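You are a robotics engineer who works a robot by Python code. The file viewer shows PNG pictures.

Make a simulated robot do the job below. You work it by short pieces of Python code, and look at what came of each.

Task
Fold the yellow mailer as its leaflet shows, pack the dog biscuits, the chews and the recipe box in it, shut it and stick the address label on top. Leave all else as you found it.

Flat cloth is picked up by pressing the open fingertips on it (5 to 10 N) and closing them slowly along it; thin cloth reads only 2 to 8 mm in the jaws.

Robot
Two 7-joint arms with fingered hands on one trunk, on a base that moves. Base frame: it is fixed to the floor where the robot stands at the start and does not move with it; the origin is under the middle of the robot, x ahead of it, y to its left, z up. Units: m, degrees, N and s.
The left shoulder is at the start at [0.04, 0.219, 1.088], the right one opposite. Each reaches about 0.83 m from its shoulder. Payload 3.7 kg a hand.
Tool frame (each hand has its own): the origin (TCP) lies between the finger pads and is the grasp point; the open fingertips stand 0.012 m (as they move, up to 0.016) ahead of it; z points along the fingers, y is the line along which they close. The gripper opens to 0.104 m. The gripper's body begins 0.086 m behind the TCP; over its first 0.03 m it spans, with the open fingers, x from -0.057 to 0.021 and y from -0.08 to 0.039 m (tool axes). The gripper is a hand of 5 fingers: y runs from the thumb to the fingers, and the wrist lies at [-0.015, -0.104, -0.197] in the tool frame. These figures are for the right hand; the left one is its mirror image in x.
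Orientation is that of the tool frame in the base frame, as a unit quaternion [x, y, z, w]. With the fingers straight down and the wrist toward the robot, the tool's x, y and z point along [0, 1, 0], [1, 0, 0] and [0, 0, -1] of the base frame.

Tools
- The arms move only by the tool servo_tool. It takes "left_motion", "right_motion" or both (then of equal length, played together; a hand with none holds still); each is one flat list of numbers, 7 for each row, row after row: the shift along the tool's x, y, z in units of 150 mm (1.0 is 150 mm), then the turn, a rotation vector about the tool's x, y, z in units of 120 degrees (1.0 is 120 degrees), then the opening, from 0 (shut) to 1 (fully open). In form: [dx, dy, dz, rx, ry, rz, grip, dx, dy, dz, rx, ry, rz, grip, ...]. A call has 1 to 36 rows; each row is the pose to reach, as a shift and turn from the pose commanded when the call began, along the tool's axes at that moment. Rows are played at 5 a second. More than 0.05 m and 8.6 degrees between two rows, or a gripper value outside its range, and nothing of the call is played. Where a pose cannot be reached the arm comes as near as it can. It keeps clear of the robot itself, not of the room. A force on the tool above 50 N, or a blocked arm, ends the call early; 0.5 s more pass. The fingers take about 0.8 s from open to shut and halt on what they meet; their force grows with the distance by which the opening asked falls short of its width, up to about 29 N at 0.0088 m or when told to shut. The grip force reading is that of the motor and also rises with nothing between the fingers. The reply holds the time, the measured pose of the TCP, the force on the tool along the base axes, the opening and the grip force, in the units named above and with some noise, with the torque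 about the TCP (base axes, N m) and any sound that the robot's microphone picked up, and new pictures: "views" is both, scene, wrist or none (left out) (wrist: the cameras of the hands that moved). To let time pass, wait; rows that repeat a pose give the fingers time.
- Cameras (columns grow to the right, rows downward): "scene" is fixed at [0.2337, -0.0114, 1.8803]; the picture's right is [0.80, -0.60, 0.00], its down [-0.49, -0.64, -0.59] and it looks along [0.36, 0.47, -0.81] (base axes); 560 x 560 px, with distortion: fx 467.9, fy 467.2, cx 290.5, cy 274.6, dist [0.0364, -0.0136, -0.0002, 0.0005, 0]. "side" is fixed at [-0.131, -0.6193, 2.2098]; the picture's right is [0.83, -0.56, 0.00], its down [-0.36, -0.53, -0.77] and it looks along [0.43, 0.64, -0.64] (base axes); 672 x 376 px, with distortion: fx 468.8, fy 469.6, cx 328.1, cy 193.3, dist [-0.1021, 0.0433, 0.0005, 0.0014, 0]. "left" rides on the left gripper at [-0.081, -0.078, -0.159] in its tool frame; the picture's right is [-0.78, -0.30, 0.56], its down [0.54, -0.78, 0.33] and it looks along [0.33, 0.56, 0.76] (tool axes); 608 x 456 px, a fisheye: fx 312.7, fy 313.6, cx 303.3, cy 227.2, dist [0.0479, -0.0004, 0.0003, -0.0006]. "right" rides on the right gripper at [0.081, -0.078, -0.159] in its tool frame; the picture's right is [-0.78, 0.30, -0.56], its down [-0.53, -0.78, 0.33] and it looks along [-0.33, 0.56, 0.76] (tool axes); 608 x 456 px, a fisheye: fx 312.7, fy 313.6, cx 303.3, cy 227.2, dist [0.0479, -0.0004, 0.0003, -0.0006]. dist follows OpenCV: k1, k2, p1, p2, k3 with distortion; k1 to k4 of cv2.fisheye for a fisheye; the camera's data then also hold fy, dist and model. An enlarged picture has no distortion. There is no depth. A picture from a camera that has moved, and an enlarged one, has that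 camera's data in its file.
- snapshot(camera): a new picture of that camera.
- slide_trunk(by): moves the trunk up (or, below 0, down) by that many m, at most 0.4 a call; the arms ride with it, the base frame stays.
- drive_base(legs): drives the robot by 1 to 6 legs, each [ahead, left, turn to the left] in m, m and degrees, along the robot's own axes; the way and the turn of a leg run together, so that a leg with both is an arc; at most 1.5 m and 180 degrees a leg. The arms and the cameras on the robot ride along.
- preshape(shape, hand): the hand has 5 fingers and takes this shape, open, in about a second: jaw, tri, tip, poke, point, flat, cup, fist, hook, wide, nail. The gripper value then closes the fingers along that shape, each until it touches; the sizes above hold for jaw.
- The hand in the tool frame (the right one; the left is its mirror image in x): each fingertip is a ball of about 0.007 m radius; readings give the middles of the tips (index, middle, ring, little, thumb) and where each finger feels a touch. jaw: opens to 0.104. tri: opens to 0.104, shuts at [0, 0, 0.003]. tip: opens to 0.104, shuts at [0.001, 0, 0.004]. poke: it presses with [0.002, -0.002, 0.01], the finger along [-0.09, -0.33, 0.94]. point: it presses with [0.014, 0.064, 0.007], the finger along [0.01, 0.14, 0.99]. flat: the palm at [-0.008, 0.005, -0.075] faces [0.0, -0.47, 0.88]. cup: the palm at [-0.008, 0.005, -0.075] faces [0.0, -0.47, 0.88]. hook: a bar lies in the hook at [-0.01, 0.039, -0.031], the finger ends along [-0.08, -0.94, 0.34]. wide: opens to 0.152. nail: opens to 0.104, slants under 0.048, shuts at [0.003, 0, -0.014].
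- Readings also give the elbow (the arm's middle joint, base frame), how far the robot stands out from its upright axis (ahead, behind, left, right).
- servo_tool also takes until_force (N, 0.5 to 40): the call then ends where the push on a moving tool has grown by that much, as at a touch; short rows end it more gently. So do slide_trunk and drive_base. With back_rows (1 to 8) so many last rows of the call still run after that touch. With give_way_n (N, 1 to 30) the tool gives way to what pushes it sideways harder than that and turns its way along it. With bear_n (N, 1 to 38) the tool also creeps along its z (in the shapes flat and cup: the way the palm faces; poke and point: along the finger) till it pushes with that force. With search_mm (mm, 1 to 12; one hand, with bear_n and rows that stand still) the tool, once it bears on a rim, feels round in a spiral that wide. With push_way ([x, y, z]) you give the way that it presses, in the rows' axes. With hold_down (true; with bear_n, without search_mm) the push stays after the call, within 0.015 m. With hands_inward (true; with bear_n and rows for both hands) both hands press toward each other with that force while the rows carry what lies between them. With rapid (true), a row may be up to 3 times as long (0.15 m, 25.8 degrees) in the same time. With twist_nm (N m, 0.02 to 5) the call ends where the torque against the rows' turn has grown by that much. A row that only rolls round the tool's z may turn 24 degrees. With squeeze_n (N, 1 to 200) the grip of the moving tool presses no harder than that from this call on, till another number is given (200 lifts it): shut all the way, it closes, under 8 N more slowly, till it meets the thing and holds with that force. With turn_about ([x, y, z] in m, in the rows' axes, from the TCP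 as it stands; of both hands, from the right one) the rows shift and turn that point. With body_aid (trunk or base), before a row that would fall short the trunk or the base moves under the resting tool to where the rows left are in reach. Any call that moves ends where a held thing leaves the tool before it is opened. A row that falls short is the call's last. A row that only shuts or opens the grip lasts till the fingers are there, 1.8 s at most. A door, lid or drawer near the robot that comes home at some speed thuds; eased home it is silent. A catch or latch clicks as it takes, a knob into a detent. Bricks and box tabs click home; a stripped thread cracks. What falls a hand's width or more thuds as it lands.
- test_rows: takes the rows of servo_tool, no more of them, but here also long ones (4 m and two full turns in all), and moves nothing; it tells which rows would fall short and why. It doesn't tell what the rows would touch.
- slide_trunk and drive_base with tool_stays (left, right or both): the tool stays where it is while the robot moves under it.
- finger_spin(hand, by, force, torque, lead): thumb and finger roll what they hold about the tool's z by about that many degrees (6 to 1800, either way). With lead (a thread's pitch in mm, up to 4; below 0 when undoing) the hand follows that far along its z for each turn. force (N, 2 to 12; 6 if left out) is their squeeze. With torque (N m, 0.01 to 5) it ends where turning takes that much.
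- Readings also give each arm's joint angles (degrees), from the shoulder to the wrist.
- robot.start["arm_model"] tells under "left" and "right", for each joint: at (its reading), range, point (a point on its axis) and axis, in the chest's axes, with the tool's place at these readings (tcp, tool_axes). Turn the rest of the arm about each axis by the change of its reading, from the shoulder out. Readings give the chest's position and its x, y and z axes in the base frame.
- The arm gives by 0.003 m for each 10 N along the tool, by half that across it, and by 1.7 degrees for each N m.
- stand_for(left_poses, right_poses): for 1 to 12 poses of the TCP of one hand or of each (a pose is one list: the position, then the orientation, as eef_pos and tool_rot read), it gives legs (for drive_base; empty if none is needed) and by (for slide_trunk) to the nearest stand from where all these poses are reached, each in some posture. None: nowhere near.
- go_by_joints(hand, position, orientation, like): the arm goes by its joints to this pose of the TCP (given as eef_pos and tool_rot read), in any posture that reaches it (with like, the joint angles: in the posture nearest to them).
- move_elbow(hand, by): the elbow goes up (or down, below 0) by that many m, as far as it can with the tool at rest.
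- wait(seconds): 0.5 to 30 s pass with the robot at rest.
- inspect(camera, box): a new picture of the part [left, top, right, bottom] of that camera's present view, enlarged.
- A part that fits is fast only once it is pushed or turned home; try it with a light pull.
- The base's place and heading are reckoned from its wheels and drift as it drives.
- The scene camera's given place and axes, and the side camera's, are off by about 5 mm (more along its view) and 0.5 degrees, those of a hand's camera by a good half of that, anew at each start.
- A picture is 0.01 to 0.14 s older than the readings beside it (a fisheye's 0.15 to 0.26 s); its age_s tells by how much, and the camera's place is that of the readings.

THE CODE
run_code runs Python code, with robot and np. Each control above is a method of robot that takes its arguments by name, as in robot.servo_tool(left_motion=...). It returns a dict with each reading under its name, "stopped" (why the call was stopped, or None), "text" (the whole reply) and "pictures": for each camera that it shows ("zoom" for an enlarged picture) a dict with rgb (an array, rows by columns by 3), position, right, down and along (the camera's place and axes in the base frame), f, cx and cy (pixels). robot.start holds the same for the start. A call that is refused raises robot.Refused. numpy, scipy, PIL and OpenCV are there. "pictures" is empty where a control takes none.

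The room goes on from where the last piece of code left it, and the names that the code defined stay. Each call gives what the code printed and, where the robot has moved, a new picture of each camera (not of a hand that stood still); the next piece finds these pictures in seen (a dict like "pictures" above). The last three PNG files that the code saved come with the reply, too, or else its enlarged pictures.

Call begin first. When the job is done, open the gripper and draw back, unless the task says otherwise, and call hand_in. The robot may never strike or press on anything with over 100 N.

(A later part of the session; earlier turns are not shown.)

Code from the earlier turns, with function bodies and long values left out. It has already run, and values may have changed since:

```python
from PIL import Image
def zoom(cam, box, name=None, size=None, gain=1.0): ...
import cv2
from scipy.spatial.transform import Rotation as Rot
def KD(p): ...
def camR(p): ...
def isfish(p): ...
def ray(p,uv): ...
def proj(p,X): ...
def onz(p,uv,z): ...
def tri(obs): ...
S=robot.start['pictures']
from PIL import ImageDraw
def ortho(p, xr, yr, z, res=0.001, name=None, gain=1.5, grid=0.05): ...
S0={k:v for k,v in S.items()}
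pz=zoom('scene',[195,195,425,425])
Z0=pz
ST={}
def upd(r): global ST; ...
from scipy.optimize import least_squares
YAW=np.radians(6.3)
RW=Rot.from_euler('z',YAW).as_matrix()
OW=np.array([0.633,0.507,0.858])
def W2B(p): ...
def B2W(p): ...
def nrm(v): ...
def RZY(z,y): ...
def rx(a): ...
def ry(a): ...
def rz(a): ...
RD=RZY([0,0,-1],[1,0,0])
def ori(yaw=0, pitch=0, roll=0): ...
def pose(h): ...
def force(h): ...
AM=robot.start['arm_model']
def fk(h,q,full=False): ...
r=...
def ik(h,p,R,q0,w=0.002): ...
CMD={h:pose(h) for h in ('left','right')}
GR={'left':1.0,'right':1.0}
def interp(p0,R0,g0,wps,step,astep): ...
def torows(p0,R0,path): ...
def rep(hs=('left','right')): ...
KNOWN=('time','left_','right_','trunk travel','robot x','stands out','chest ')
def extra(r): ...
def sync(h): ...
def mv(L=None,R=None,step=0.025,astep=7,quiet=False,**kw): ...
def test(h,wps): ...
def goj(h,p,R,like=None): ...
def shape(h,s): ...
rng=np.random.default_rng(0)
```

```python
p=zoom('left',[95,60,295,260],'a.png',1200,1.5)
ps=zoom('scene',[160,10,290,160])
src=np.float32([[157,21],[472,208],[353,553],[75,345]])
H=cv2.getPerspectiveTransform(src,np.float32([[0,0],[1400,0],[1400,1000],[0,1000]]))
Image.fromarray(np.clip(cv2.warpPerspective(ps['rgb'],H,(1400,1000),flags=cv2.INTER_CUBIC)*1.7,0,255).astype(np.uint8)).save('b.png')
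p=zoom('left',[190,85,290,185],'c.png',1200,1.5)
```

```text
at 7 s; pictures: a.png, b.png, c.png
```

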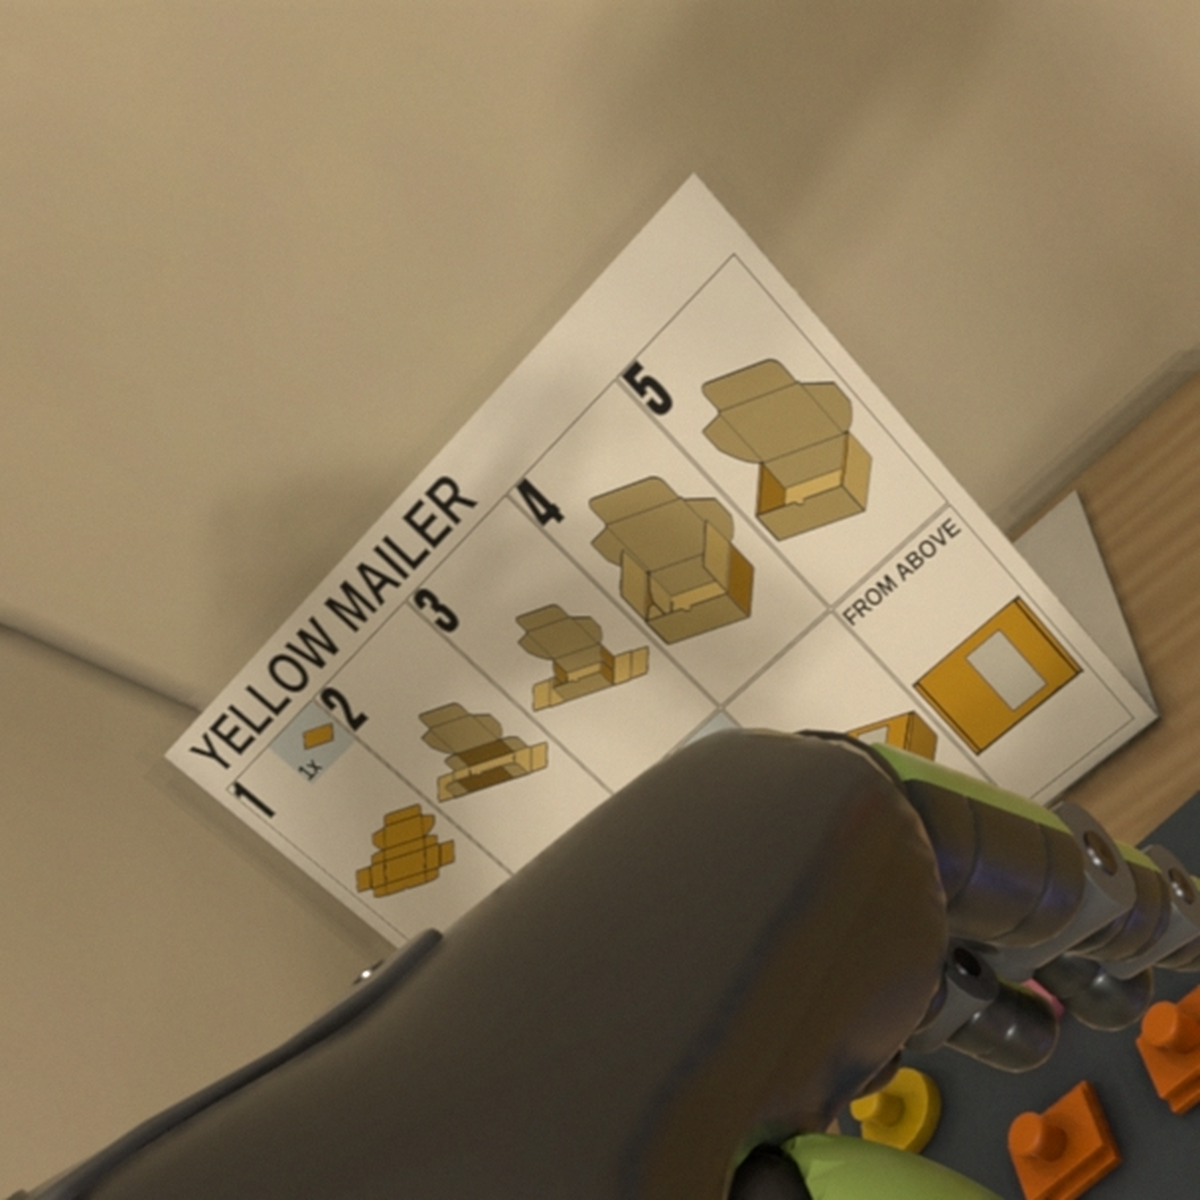

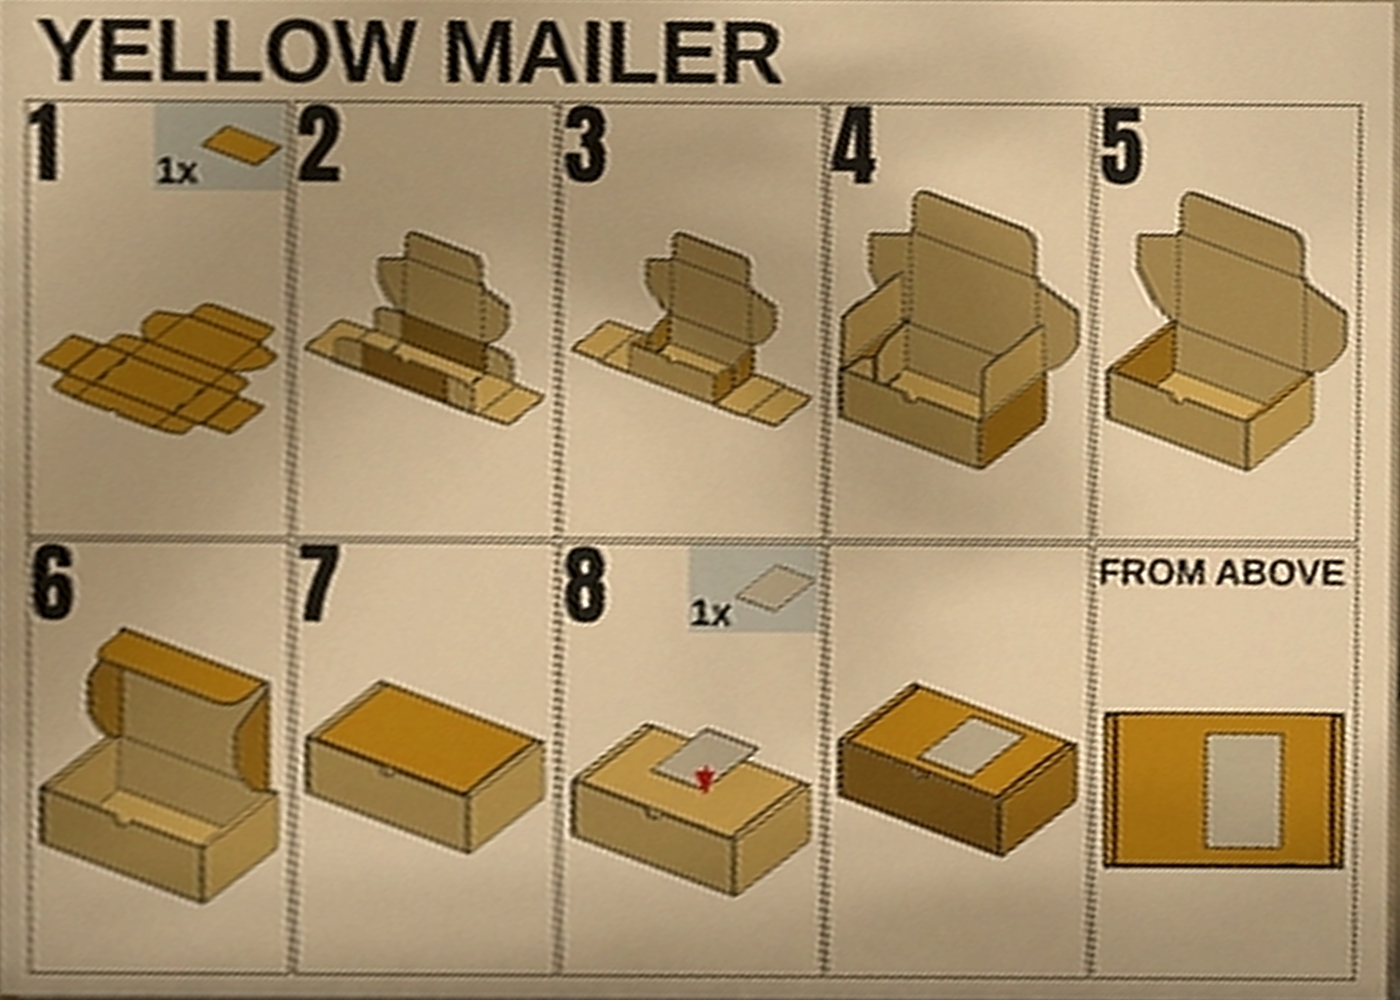

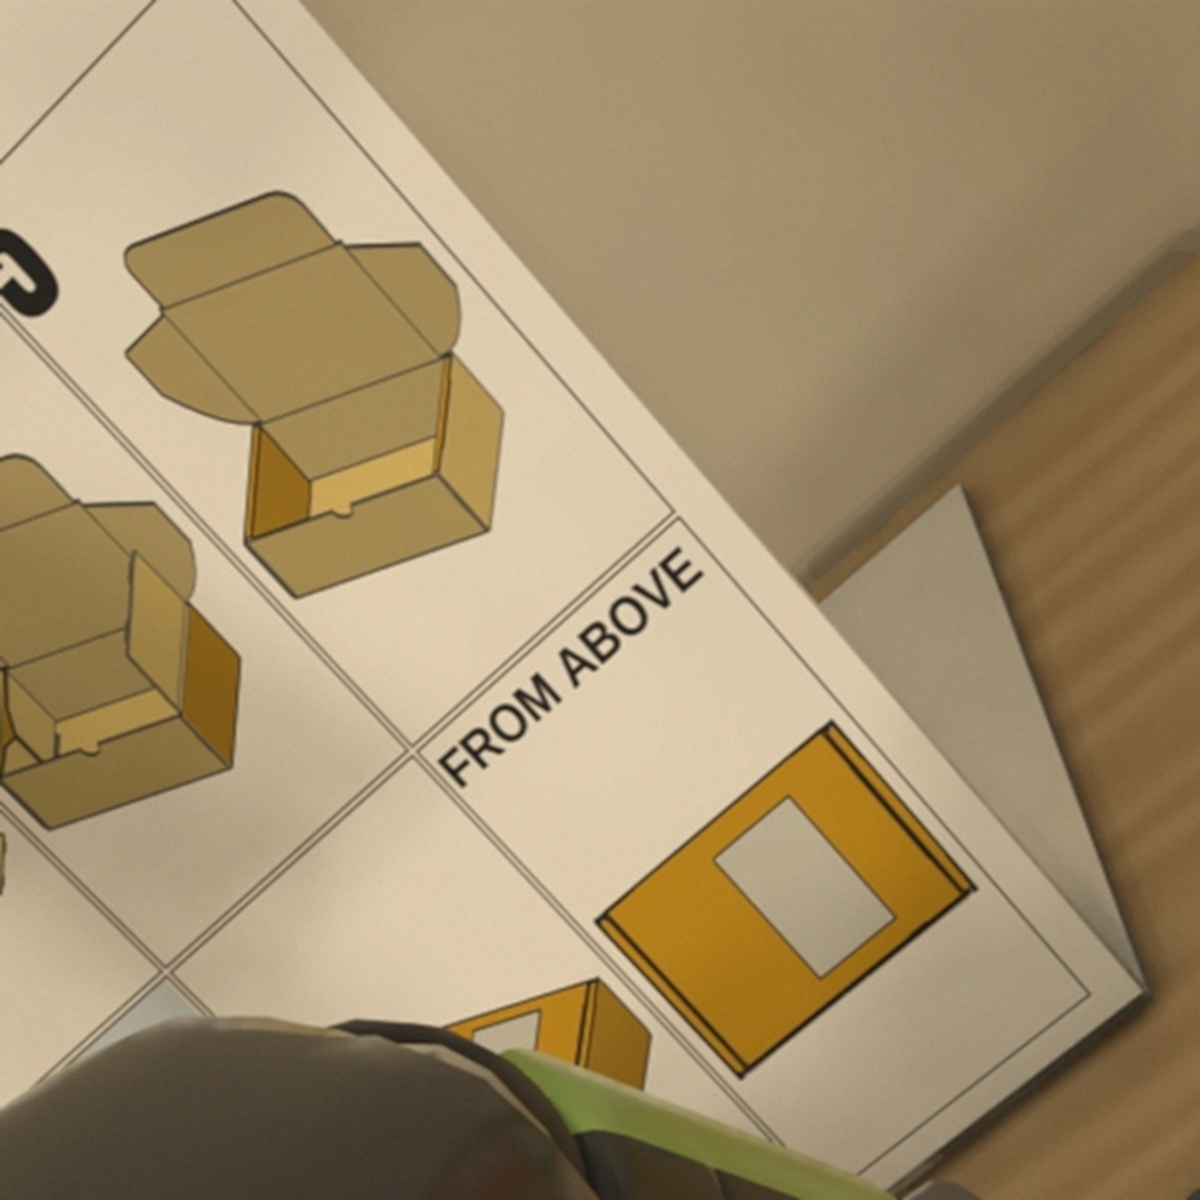

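```python
for h,p in (('right',[-0.05,-0.2,0.3]),('left',[-0.05,0.2,0.3])):
    q,e,ea=ik(h,np.array(p),ori(pitch=15),[76,45,-70,120,50,-85,70])
    print(q.round(),e,ea)
    try: goj(h,p,ori(pitch=15),q)
    except robot.Refused as ex: print('refused',ex)
```

```text
[ 87.  58. -61. 130.  57. -92.  64.] 2.274004417415091e-06 0.00028458798201666687
  R p [-0.0493 -0.2011  0.3009] F [-0.4 -0.4 -0.4] w 0.1036 gf 0.1 q [ 84  58 -58 131  55 -93  64]
[ 87.  55. -62. 129.  55. -92.  66.] 1.8928674538963865e-06 0.00017291272448690482
  L p [-0.0502  0.201   0.3001] F [-0.3  0.9 -0.4] w 0.1039 gf 0.0 q [ 86  55 -61 129  56 -93  65]
at 16 s; pictures: scene, right, left, side
```

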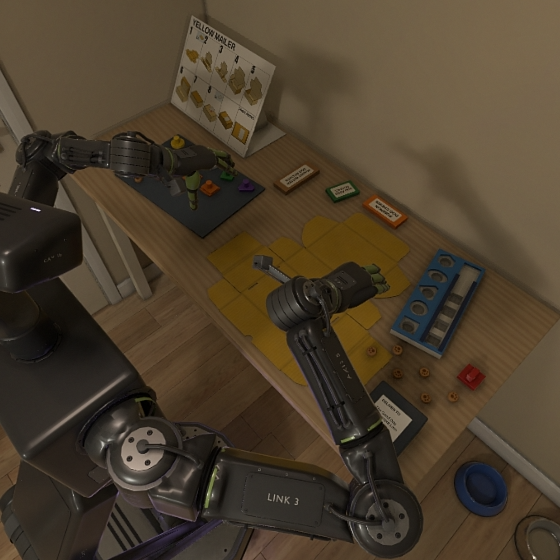

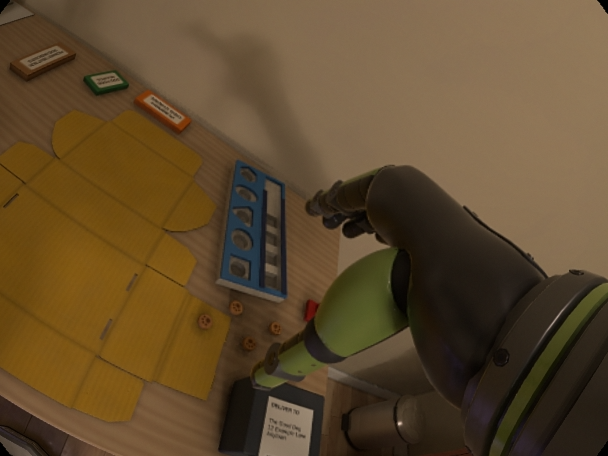

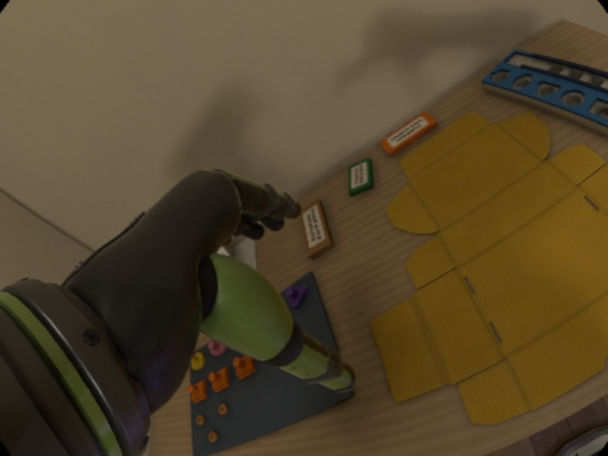

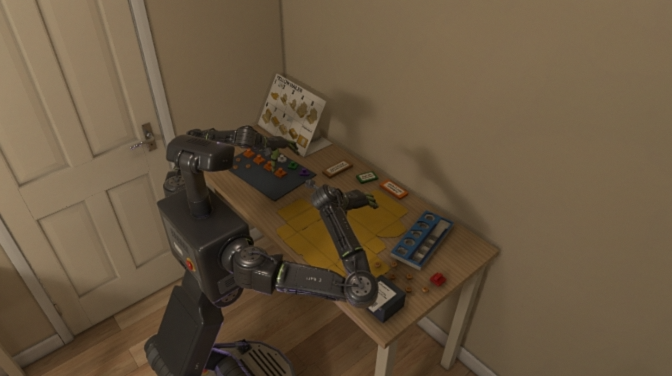

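```python
MIR=np.diag([1.,-1,1]); MT=np.diag([-1.,1,1])
def mir(p,R): return MIR@np.array(p,float), MIR@R@MT
def snap(c):
    r=upd(robot.snapshot(camera=c)); return r['pictures'][c]
views=[]
PL=[([-0.05,-0.1,0.25],ori(0,0,0)),([0.0,-0.02,0.16],ori(0,-5,0)),([0.05,-0.05,0.2],ori(50,-10,0)),([0.0,-0.1,0.14],ori(80,0,0)),([0.0,-0.05,0.2],ori(30,10,25)),([-0.02,0.0,0.2],ori(-25,0,0)),([0.08,-0.08,0.13],ori(0,10,10))]
for h in ('right','left'):
    o='left' if h=='right' else 'right'
    pp,RR=([-0.08,-0.33,0.3],ori(0,15))
    if o=='left': pp,RR=mir(pp,RR)
    mv(**{o[0].upper():[(pp,RR)]},step=0.04)
    for p,R in PL:
        if h=='left': p,R=mir(p,R)
        r=mv(**{h[0].upper():[(p,R)]},step=0.04)
        upd(robot.wait(seconds=0.5))
        views.append((h,snap(h)))
def orthoW(p,xr,yr,z,res=0.001,name=None,gain=1.4,grid=0.05):
    xs=np.arange(xr[1],xr[0],-res); ys=np.arange(yr[1],yr[0],-res)
    X,Y=np.meshgrid(xs,ys,indexing='ij')
    P=W2B(np.stack([X,Y,np.full_like(X,z)],-1).reshape(-1,3))
    uv=proj(p,P).reshape(len(xs),len(ys),2).astype(np.float32)
    im=cv2.remap(p['rgb'],uv[...,0],uv[...,1],cv2.INTER_CUBIC)
    I=Image.fromarray(np.clip(im.astype(float)*gain,0,255).astype(np.uint8))
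    if grid:
        d=ImageDraw.Draw(I,'RGBA')
        for x in np.arange(np.ceil(xr[0]/grid)*grid,xr[1],grid):
            r=(xr[1]-x)/res; d.line([(0,r),(I.size[0],r)],fill=(0,255,255,70)); d.text((2,r),'%.3f'%x,fill=(255,255,255,255))
        for y in np.arange(np.ceil(yr[0]/grid)*grid,yr[1],grid):
            c=(yr[1]-y)/res; d.line([(c,0),(c,I.size[1])],fill=(0,255,255,70)); d.text((c+2,2),'%.3f'%y,fill=(255,255,255,255))
    if name: I.save(name)
    return I
def tile(ims,nc,name):
    ims=[Image.fromarray(i) if isinstance(i,np.ndarray) else i for i in ims]
    w=max(i.size[0] for i in ims);h=max(i.size[1] for i in ims); nr=(len(ims)+nc-1)//nc
    T=Image.new('RGB',(w*nc,h*nr))
    for k,i in enumerate(ims): T.paste(i,(w*(k%nc),h*(k//nc)))
    T.save(name)
tile([orthoW(v,(-0.2,0.42),(-0.32,0.32),0.002,0.0018) for h,v in views]+[orthoW(Z0,(-0.2,0.42),(-0.32,0.32),0.002,0.0018)],5,'a.png')
```

```text
>> left joints allow a turn about the tool's z of: [210.0, -120.0]
  L p [-0.0807  0.3304  0.2982] F [-0.   0.7 -0.4] w 0.1039 gf 0.0 q [ 79  83 -54 130  68 -74  48]
  >> right joints allow a turn about the tool's z of: [130.0, -220.0]
  R p [-0.0503 -0.1002  0.2484] F [-0.2 -1.4 -0.6] w 0.1036 gf 0.0 q [  83   36  -65  118   58 -103   71]
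  >> right joints allow a turn about the tool's z of: [110.0, -150.0]
  R p [-0.0021 -0.0182  0.1592] F [-0.4  0.1  0.2] w 0.1036 gf 0.1 q [ 77  21 -72  99  49 -94  70]
  >> right joints allow a turn about the tool's z of: [140.0, -60.0]
  R p [ 0.0506 -0.0508  0.2   ] F [-0.1  0.8  0.6] w 0.1036 gf 0.0 q [ 82  23 -66  76  77 -81   1]
  >> right joints allow a turn about the tool's z of: [220.0, -130.0]
  R p [-0.0001 -0.1007  0.1401] F [-0.4  0.2  0.5] w 0.1036 gf 0.0 q [ 68  37 -60  87  93 -75 -37]
  >> right joints allow a turn about the tool's z of: [160.0, -170.0]
  R p [ 0.0003 -0.0492  0.2012] F [-0.2 -1.2 -1.5] w 0.1036 gf 0.1 q [ 64  43 -56 106  72 -58  37]
  >> right joints allow a turn about the tool's z of: [100.0, -190.0]
  R p [-0.0194 -0.001   0.1996] F [-0.8 -1.2  1. ] w 0.1036 gf 0.0 q [  86   12  -78   98   50 -112  100]
  >> right joints allow a turn about the tool's z of: [130.0, -40.0]
  R p [ 0.0816 -0.0793  0.1257] F [-0.3  0.2 -0.4] w 0.1037 gf 0.0 q [ 76  35 -83  98  38 -64  77]
  >> right joints allow a turn about the tool's z of: [130.0, -210.0]
  R p [-0.0792 -0.3293  0.2984] F [ 0.2 -1.  -0.4] w 0.1037 gf 0.2 q [ 92  87 -68 130  70 -71  46]
  >> left joints allow a turn about the tool's z of: [210.0, -130.0]
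  L p [-0.0492  0.0981  0.2538] F [-0.6  0.1 -0.5] w 0.1039 gf 0.0 q [  87   34  -68  117   60 -101   73]
  >> left joints allow a turn about the tool's z of: [140.0, -110.0]
  L p [0.0016 0.0212 0.1567] F [-0.1 -0.8 -0.1] w 0.1039 gf 0.1 q [ 79  19 -76  97  50 -92  72]
  >> left joints allow a turn about the tool's z of: [50.0, -130.0]
  L p [0.0486 0.0491 0.2023] F [-0.2  0.3  0.2] w 0.1039 gf 0.1 q [ 84  20 -69  75  79 -80   1]
  >> left joints allow a turn about the tool's z of: [120.0, -210.0]
  L p [0.0002 0.1    0.1402] F [ 0.2  1.1 -0.3] w 0.1039 gf 0.1 q [ 69  34 -61  85  93 -74 -37]
  >> left joints allow a turn about the tool's z of: [160.0, -170.0]
  L p [-0.0019  0.0513  0.1995] F [0.3 0.6 0. ] w 0.1039 gf 0.0 q [ 66  40 -59 105  71 -57  38]
  >> left joints allow a turn about the tool's z of: [180.0, -90.0]
  L p [-0.0197 -0.0015  0.2013] F [-0.3 -0.7  0.7] w 0.1039 gf 0.1 q [  87    9  -80   95   51 -110  101]
  >> left joints allow a turn about the tool's z of: [40.0, -120.0]
  L p [0.0818 0.0825 0.1305] F [-0.1  0.3  0.2] w 0.1039 gf 0.1 q [ 79  32 -86  96  38 -64  78]
at 53 s; pictures: scene, right, left, side, a.png
```

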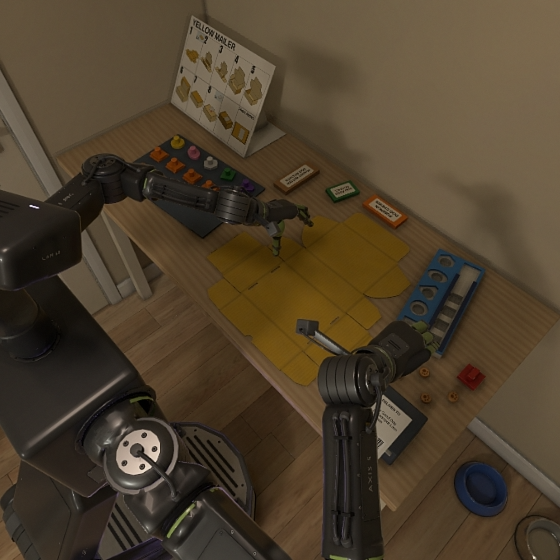

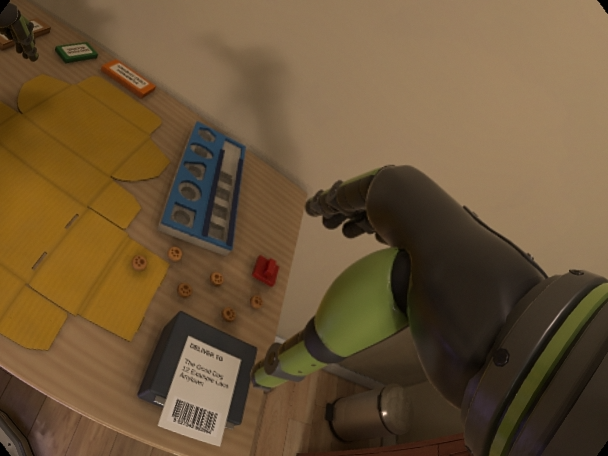

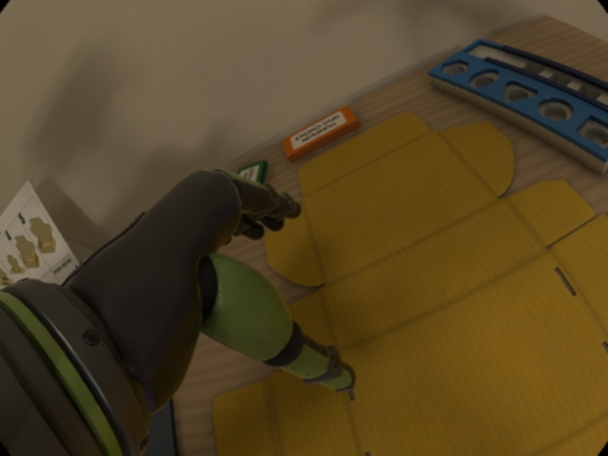

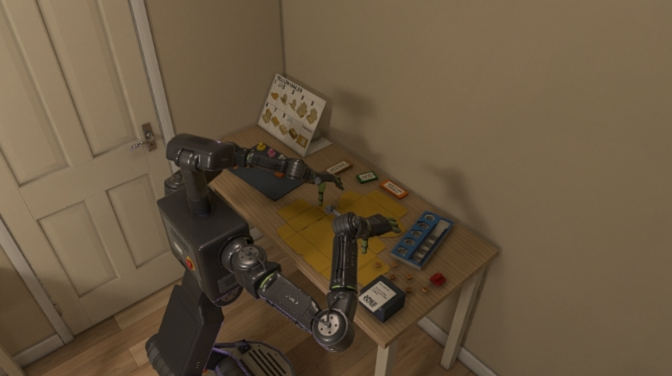

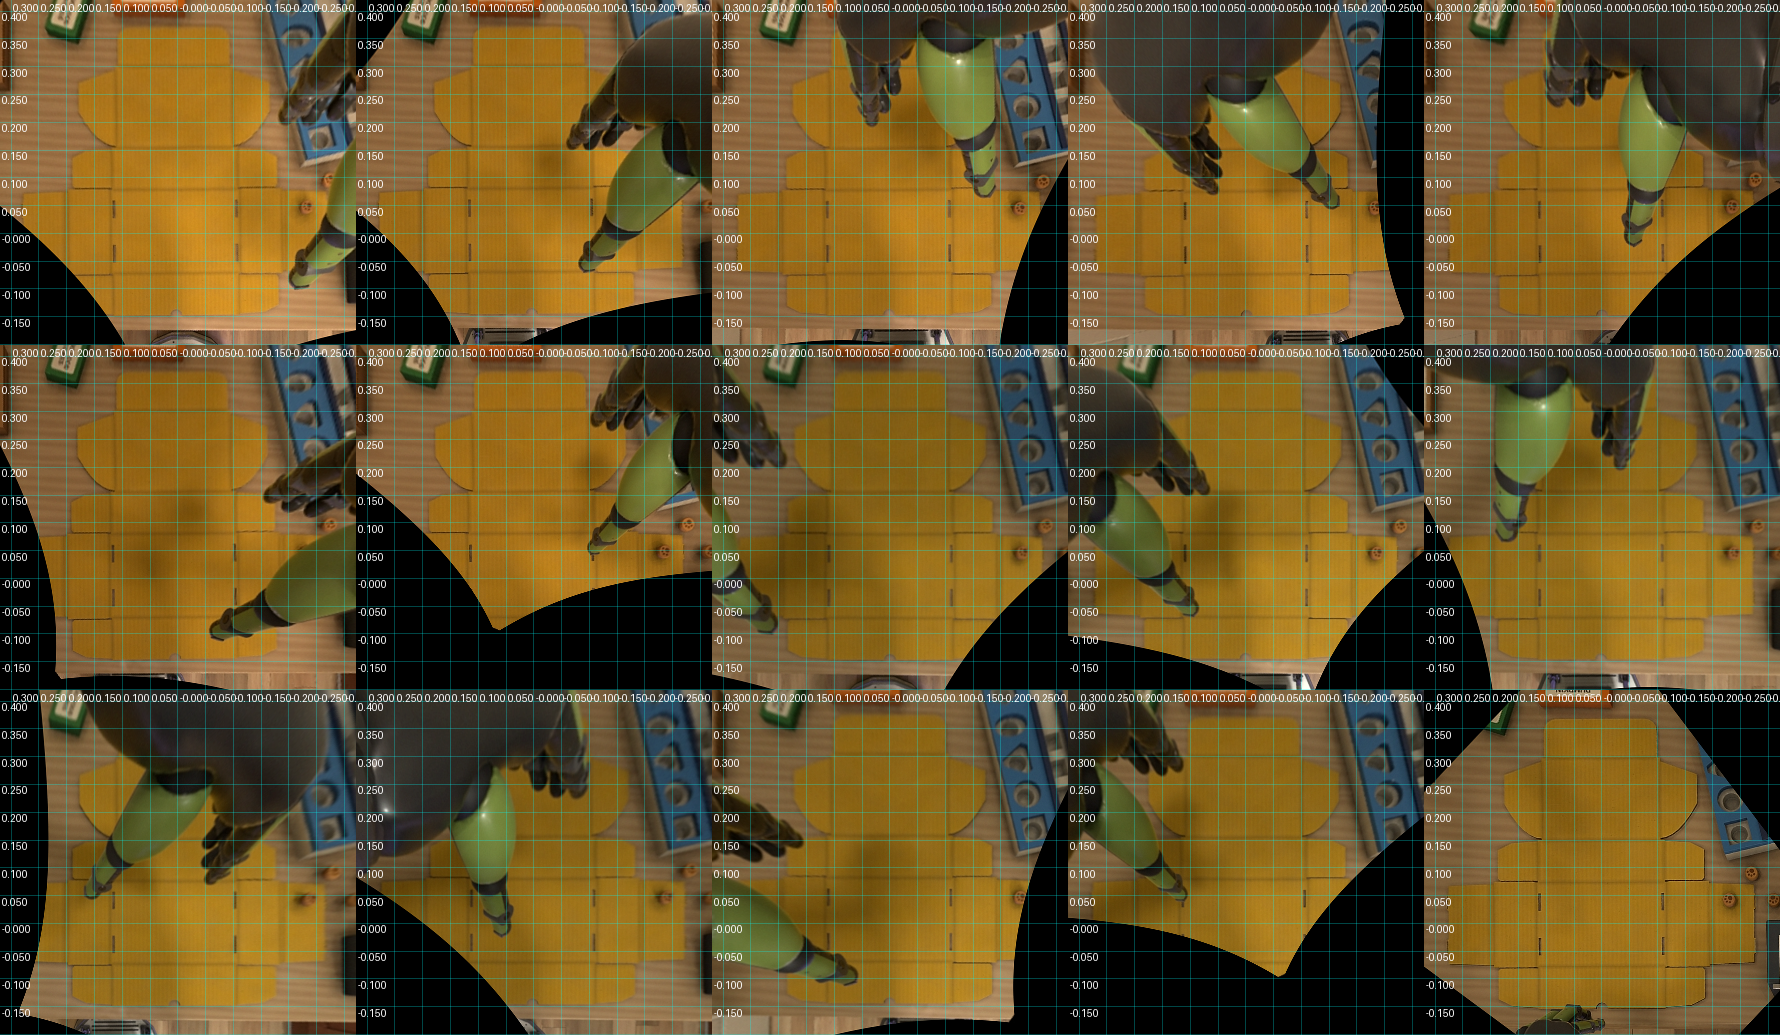

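```python
KNOWN=KNOWN+('left joints allow','right joints allow')
res=0.0006; XR=(-0.2,0.42); YR=(-0.32,0.32)
def feat(I):
    a=np.asarray(I).astype(np.float32)+4
    f=a[...,2]/a[...,0]
    return cv2.GaussianBlur(f,(0,0),1.5)
pzs=zoom('scene',[195,195,425,425])
allv=views+[('scene',Z0)]
ORT=[orthoW(v,XR,YR,0.002,res,grid=0,gain=1) for h,v in allv]
FE=[feat(o) for o in ORT]
ref=FE[-1]
cand=[(-0.075,0.275),(0.067,0.277),(-0.07,-0.278),(0.07,-0.278),(0.04,0.112),(-0.04,0.112),(0.04,-0.112),(-0.04,-0.112),(0.155,0.125),(0.155,-0.115),(0.14,0.185),(0.14,-0.18),(0.275,0.175),(0.275,-0.172),(0.30,0.105),(0.30,-0.105),(0.365,0.097),(0.365,-0.097),(-0.14,0.18),(-0.14,-0.18),(-0.078,0.19),(-0.078,-0.19),(0.08,0.19),(0.08,-0.19)]
obs=[];hw=36;sr=22
for j,(x,y) in enumerate(cand):
    r0=int((XR[1]-x)/res);c0=int((YR[1]-y)/res)
    T=ref[r0-hw:r0+hw+1,c0-hw:c0+hw+1]
    for i,f in enumerate(FE):
        if min(r0,c0)<hw+sr: continue
        Sx=f[r0-hw-sr:r0+hw+sr+1,c0-hw-sr:c0+hw+sr+1]
        m=cv2.matchTemplate(Sx,T,cv2.TM_CCOEFF_NORMED); _,mx,_,(c,r)=cv2.minMaxLoc(m)
        if mx<0.8 or c in(0,2*sr) or r in(0,2*sr): continue
        dc=0.5*(m[r,c-1]-m[r,c+1])/(m[r,c-1]-2*m[r,c]+m[r,c+1]); dr=0.5*(m[r-1,c]-m[r+1,c])/(m[r-1,c]-2*m[r,c]+m[r+1,c])
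        P=np.array([XR[1]-(r0+r+dr-sr)*res,YR[1]-(c0+c+dc-sr)*res,0.002])
        obs.append((i,j,ray(allv[i][1],proj(allv[i][1],W2B(P)))[0]@camR(allv[i][1]).T))
print(len(obs),[sum(o[0]==i for o in obs) for i in range(len(allv))])
ci={'right':0,'left':1,'scene':2}
def corr(p,x):
    q=dict(p); R=camR(p).T; R2=R@Rot.from_rotvec(x[:3]).as_matrix()
    q['position']=np.array(p['position'])+R@x[3:6]; q['right'],q['down'],q['along']=R2.T; return q
def f(x):
    cs=[corr(v,x[6*ci[h]:6*ci[h]+6]) for h,v in allv]; P=x[19:].reshape(-1,2); out=[]
    PB=W2B(np.c_[P,np.full(len(P),x[18])])
    for i,j,d in obs:
        c=camR(cs[i])@(PB[j]-cs[i]['position']); out+=list((c-d*(c@d))*1000)
    return np.r_[out,x[:18]*np.tile([1/0.006]*3+[1/0.004]*3,3)*np.r_[np.ones(12),np.ones(6)*0.5]*0.7,(P-np.array(cand)).ravel()*5]
s=least_squares(f,np.r_[np.zeros(18),0.002,np.ravel(cand)],loss='soft_l1',f_scale=0.7)
print(np.degrees(s.x[:18].reshape(3,6)[:,:3]),s.x[:18].reshape(3,6)[:,3:]*1000,s.x[18])
e=np.linalg.norm(s.fun[:3*len(obs)].reshape(-1,3),axis=1); print(np.median(e),np.percentile(e,90),[np.median([e[k] for k,o in enumerate(obs) if o[0]==i]).round(2) for i in range(len(allv))])
CC={h:s.x[6*i:6*i+6].copy() for h,i in ci.items()}
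print(s.x[19:].reshape(-1,2)-np.array(cand))
```

```text
235 [20, 17, 17, 12, 13, 17, 10, 20, 15, 15, 14, 13, 18, 10, 24]
[[ 0.1688  0.1864  0.0053]
 [-0.5751 -0.5083 -0.2048]
 [-0.0666  0.1051 -0.2653]] [[-0.3088  2.6368  1.7982]
 [ 2.4144 -1.7976  0.3327]
 [ 2.0337 -2.7886 -3.1724]] -0.007267337344121503
0.84767870711675 1.9776777798556504 [np.float64(0.27), np.float64(1.23), np.float64(1.37), np.float64(0.92), np.float64(0.38), np.float64(0.76), np.float64(0.89), np.float64(0.77), np.float64(0.67), np.float64(1.07), np.float64(1.34), np.float64(0.63), np.float64(1.27), np.float64(1.25), np.float64(0.33)]
[[ 0.0065  0.0052]
 [ 0.0082  0.0054]
 [ 0.01   -0.0005]
 [ 0.0102 -0.0031]
 [ 0.009   0.0035]
 [ 0.0075  0.0033]
 [ 0.0097  0.0012]
 [ 0.0086  0.0009]
 [ 0.0106  0.0044]
 [ 0.0116  0.0017]
 [ 0.0099  0.0043]
 [ 0.0115  0.0008]
 [ 0.0122  0.0056]
 [ 0.0196 -0.0122]
 [ 0.0122  0.0044]
 [ 0.0129  0.0026]
 [ 0.0132  0.0052]
 [ 0.0149  0.0027]
 [ 0.0058  0.0035]
 [ 0.0077 -0.0001]
 [ 0.0066  0.0039]
 [ 0.0086  0.0003]
 [ 0.0091  0.0048]
 [ 0.0105  0.0002]]
at 53 s; pictures: 066_zoom.png
```

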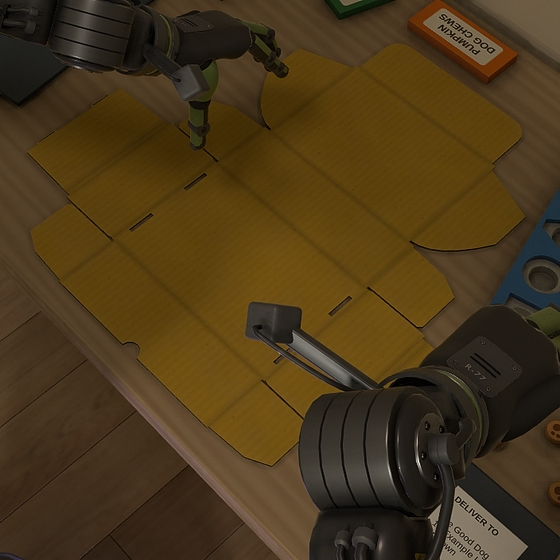

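```python
def cal(c,p): return corr(p,CC[c]) if c in CC else p
def snap(c): return cal(c,upd(robot.snapshot(camera=c))['pictures'][c])
def zoomc(c,box): return cal(c,robot.inspect(camera=c,box=[float(b) for b in box])['pictures']['zoom'])
mv(L=[mir([-0.08,-0.33,0.3],ori(0,15))],step=0.04)
camW=B2W(S0['scene']['position']); pH=np.array([0.05,-0.1,0.33])
xv=nrm(camW-pH); a=np.array([1.,0,0]); a=nrm(a-xv*(a@xv)); n=np.cross(xv,a)   # a = .6y+.8z ; x cross a = .6z-.8y
Rs=np.c_[xv,0.6*a-0.8*n,0.8*a+0.6*n]; print(np.linalg.det(Rs))
print(ik('right',pH,Rs,ST['right_joint angles']))
test('right',[(pH,Rs)])
```

```text
L p [-0.0804  0.3294  0.3   ] F [-0.8 -0.7 -0.5] w 0.1039 gf 0.0 q [ 95  84 -72 130  68 -71  48]
1.0
(array([ 23.6422,   6.1813, -34.0838, 102.8324,  95.5658,  50.1985,  18.0529]), np.float64(9.157349157787408e-06), np.float64(0.005978307392960318))
  >> right hand would fall short: row 1 (row 1: the arm would meet the robot's body; short by 0.02 m and 10.0 degrees; another posture of the arm reaches the last pose; with body_aid the robot looks for a place from which the rows are in reach)
  >> right fingertips at the last pose, as now bent (base frame): [[0.726, 0.366, 1.19], [0.736, 0.373, 1.178], [0.741, 0.379, 1.163], [0.736, 0.38, 1.139], [0.658, 0.461, 1.196]]
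at 56 s; pictures: scene, left, side
```

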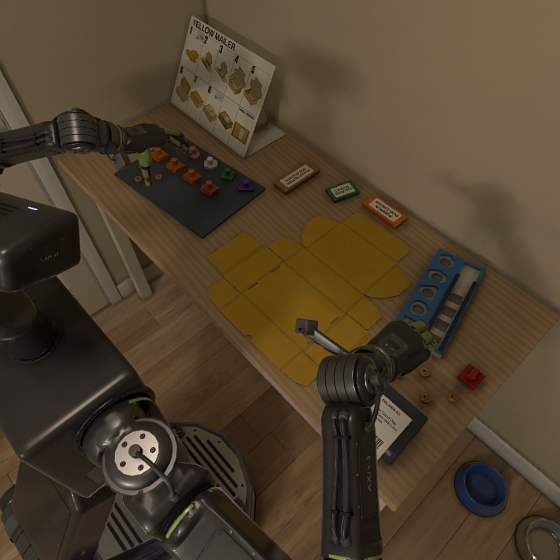

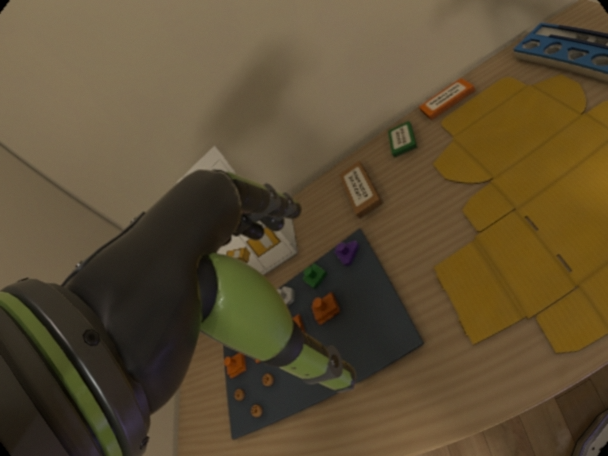

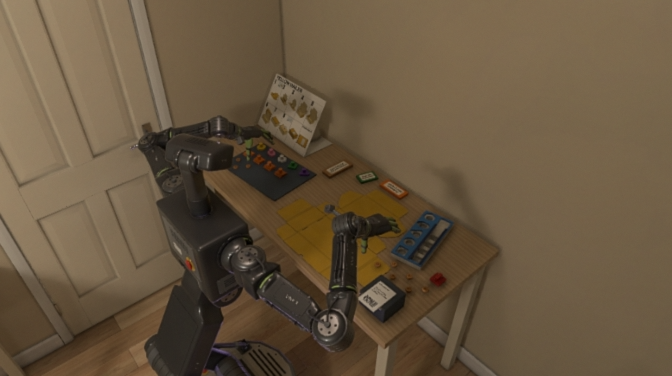

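```python
pH=np.array([0.08,-0.02,0.36])
xv=nrm(camW-pH); a=np.array([0.7,0.6,0]); a=nrm(a-xv*(a@xv)); n=np.cross(xv,a)
Rs=np.c_[xv,0.6*a-0.8*n,0.8*a+0.6*n]
q,e,ea=ik('right',pH,Rs,ST['right_joint angles']); print(q,e,ea,fk('right',q,True)[2])
r=test('right',[(pH,Rs)])
```

```text
[ 55.9984  24.8686 -65.1741  74.9798  61.2115  46.6339  85.2771] 1.8793524908857473e-05 0.010257416595585116 [[-0.4776 -0.1472  0.3589]
 [-0.4769 -0.2157  0.3588]
 [-0.4049 -0.2548  0.3105]
 [-0.2261 -0.3297  0.2004]
 [-0.1468 -0.277   0.1899]
 [-0.0034 -0.1388  0.1899]
 [ 0.0252 -0.1141  0.2298]]
  >> every row is in reach
  >> right fingertips at the last pose, as now bent (base frame): [[0.76, 0.482, 1.251], [0.77, 0.491, 1.24], [0.778, 0.497, 1.226], [0.785, 0.49, 1.204], [0.662, 0.512, 1.194]]
at 56 s; pictures: scene, side
```

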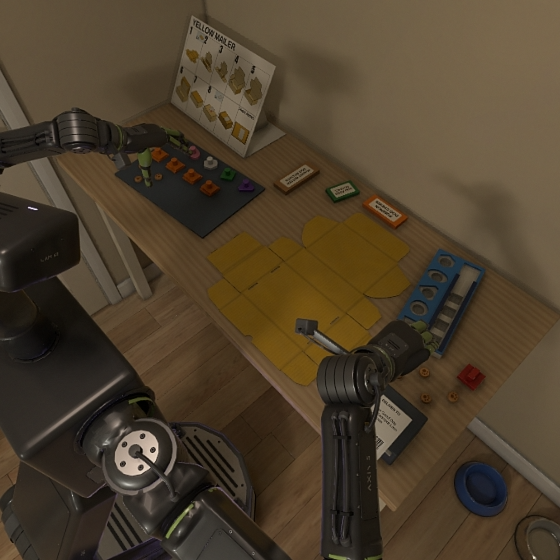

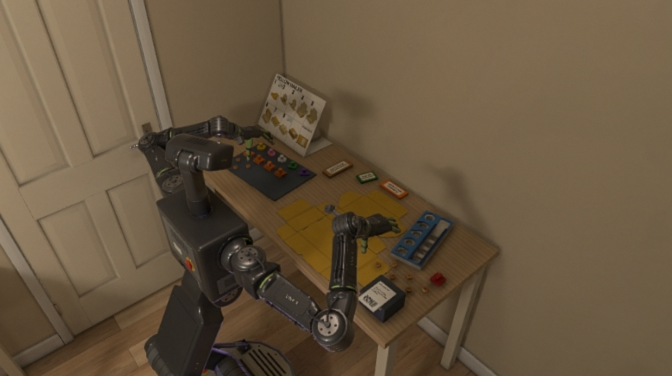

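```python
mv(R=[(pH,Rs)],step=0.03)
def handview(h,label,cam='scene',xoff=0.0,yr=(-0.13,0.13),zr=(-0.2,0.04),res=0.0005):
    p,R=pose(h); c=proj(cal(cam,S0[cam]),W2B(p+R@np.array([0,-0.01,-0.07])))[0]
    pz=zoomc(cam,[c[0]-95,c[1]-95,c[0]+95,c[1]+95])
    ys=np.arange(yr[0],yr[1],res); zs=np.arange(zr[0],zr[1],res); Z,Y=np.meshgrid(zs,ys,indexing='ij')
    P=W2B(p+np.stack([np.full_like(Y,xoff),Y,Z],-1).reshape(-1,3)@R.T)
    uv=proj(pz,P).reshape(len(zs),len(ys),2).astype(np.float32)
    im=cv2.remap(pz['rgb'],uv[...,0],uv[...,1],cv2.INTER_CUBIC)
    I=Image.fromarray((255*(np.clip(im/255.*1.8,0,1))**0.8).astype(np.uint8)); d=ImageDraw.Draw(I,'RGBA')
    for y in np.arange(-0.12,0.13,0.02): c=(y-yr[0])/res; d.line([(c,0),(c,I.size[1])],fill=(0,255,255,60)); d.text((c+1,2),'%d'%round(y*1000))
    for z in np.arange(-0.2,0.04,0.02): c=(z-zr[0])/res; d.line([(0,c),(I.size[0],c)],fill=(0,255,255,60)); d.text((1,c+1),'%d'%round(z*1000))
    for t in ST[h+'_fingertips']: u=(t[1]-yr[0])/res;v=(t[2]-zr[0])/res; d.ellipse([u-2,v-2,u+2,v+2],fill=(255,0,0,255))
    d.text((200,20),label); return I
ims=[]; TIPS={}
for s_,gs in (('jaw',[1,0.4,0]),('nail',[0.45,0.25,0]),('poke',[1]),('point',[1]),('flat',[1]),('hook',[1]),('wide',[1]),('tip',[0])):
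    shape('right',s_)
    for g in gs:
        if g!=1: mv(R=[(None,None,g,1),(None,None,g,4)],quiet=True)
        TIPS[s_,g]=np.array(ST['right_fingertips']); print(s_,g,ST['right_fingertips'],ST['right_gripper_width'])
        ims.append(handview('right','%s %.2f'%(s_,g)))
tile(ims[:6],3,'a.png'); tile(ims[6:],3,'b.png')
shape('right','jaw')
```

```text
R p [ 0.0789 -0.0186  0.3622] F [-0.2 -0.6 -0.9] w 0.1037 gf 0.1 q [ 50  22 -54  77  49  41  90]
right jaw [[0.0057, 0.0574, 0.0032], [-0.0113, 0.0588, 0.0037], [-0.0284, 0.0592, -0.0007], [-0.0431, 0.0563, -0.0186], [-0.0001, -0.0594, 0.0019]]
jaw 1 [[0.0057, 0.0574, 0.0032], [-0.0113, 0.0588, 0.0037], [-0.0284, 0.0592, -0.0007], [-0.0431, 0.0563, -0.0186], [-0.0001, -0.0594, 0.0019]] 0.1037
jaw 0.4 [[0.0058, 0.0283, 0.0036], [-0.0103, 0.0274, 0.0046], [-0.0273, 0.0277, -0.0009], [-0.0434, 0.0315, -0.0124], [0.0007, -0.0289, 0.0029]] 0.0424
jaw 0 [[0.0069, 0.0035, 0.0041], [-0.0105, 0.0015, 0.0026], [-0.0267, 0.0042, 0.0009], [-0.0425, 0.0061, -0.0117], [-0.0005, 0.001, 0.0006]] 0.0001
right nail [[0.0003, 0.0546, 0.0043], [-0.0091, -0.0046, -0.0447], [-0.0255, -0.0077, -0.052], [-0.0363, -0.0095, -0.0577], [0.0003, -0.0533, 0.003]]
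nail 0.45 [[0.0007, 0.0307, -0.0139], [-0.0091, -0.0039, -0.047], [-0.0251, -0.0069, -0.0554], [-0.0364, -0.0085, -0.0628], [0.0002, -0.0314, -0.0138]] 0.0465
nail 0.25 [[0.0017, 0.0212, -0.0125], [-0.0091, -0.0039, -0.047], [-0.0251, -0.0069, -0.0554], [-0.036, -0.0084, -0.0622], [0.002, -0.0206, -0.0154]] 0.0269
nail 0 [[0.0045, 0.003, -0.0136], [-0.0087, -0.004, -0.0542], [-0.0245, -0.0069, -0.0607], [-0.0356, -0.0068, -0.0672], [0.0023, -0.0067, -0.0153]] 0.0
right poke [[0.0023, 0.0058, 0.0043], [-0.0092, -0.0042, -0.0412], [-0.025, -0.0068, -0.0518], [-0.0376, -0.0082, -0.0578], [0.0117, 0.0008, -0.0385]]
poke 1 [[0.0023, 0.0058, 0.0043], [-0.0092, -0.0042, -0.0412], [-0.025, -0.0068, -0.0518], [-0.0376, -0.0082, -0.0578], [0.0117, 0.0008, -0.0385]] 0.0
right point [[0.0143, 0.0673, -0.0013], [-0.0091, -0.0078, -0.052], [-0.0249, -0.0101, -0.0589], [-0.0369, -0.0115, -0.0598], [0.0177, 0.0333, -0.0274]]
point 1 [[0.0143, 0.0673, -0.0013], [-0.0091, -0.0078, -0.052], [-0.0249, -0.0101, -0.0589], [-0.0369, -0.0115, -0.0598], [0.0177, 0.0333, -0.0274]] 0.0
right flat [[0.0124, 0.0955, -0.0232], [-0.0098, 0.0981, -0.0125], [-0.0328, 0.0922, -0.0179], [-0.0573, 0.0669, -0.0276], [0.0421, 0.0575, -0.0481]]
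flat 1 [[0.0124, 0.0955, -0.0232], [-0.0098, 0.0981, -0.0125], [-0.0328, 0.0922, -0.0179], [-0.0573, 0.0669, -0.0276], [0.0421, 0.0575, -0.0481]] 0.0959
right hook [[0.009, 0.0373, -0.0146], [-0.0103, 0.041, -0.0078], [-0.0272, 0.0372, -0.0132], [-0.0461, 0.025, -0.0281], [0.0497, 0.0486, -0.0429]]
hook 1 [[0.009, 0.0373, -0.0146], [-0.0103, 0.041, -0.0078], [-0.0272, 0.0372, -0.0132], [-0.0461, 0.025, -0.0281], [0.0497, 0.0486, -0.0429]] 0.04
right wide [[0.0057, 0.0789, -0.0133], [-0.0101, 0.0782, -0.0108], [-0.028, 0.0789, -0.0148], [-0.0459, 0.0725, -0.0328], [0.0058, -0.0772, -0.0083]]
wide 1 [[0.0057, 0.0789, -0.0133], [-0.0101, 0.0782, -0.0108], [-0.028, 0.0789, -0.0148], [-0.0459, 0.0725, -0.0328], [0.0058, -0.0772, -0.0083]] 0.1279
right tip [[0.0, 0.0594, 0.0018], [-0.009, -0.0018, -0.0436], [-0.0251, -0.0066, -0.0495], [-0.0374, -0.0085, -0.0537], [0.0007, -0.0597, 0.0012]]
tip 0 [[0.0063, 0.0001, 0.0033], [-0.0091, -0.004, -0.0497], [-0.0258, -0.0068, -0.0576], [-0.0357, -0.0074, -0.0636], [0.0006, -0.0075, 0.0034]] 0.0
right jaw [[0.0054, 0.0543, 0.0043], [-0.0115, 0.0547, 0.0041], [-0.0283, 0.0543, 0.0014], [-0.0437, 0.0472, -0.0135], [-0.0014, -0.0538, 0.0032]]
at 89 s; pictures: scene, right, side, a.png, b.png
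```

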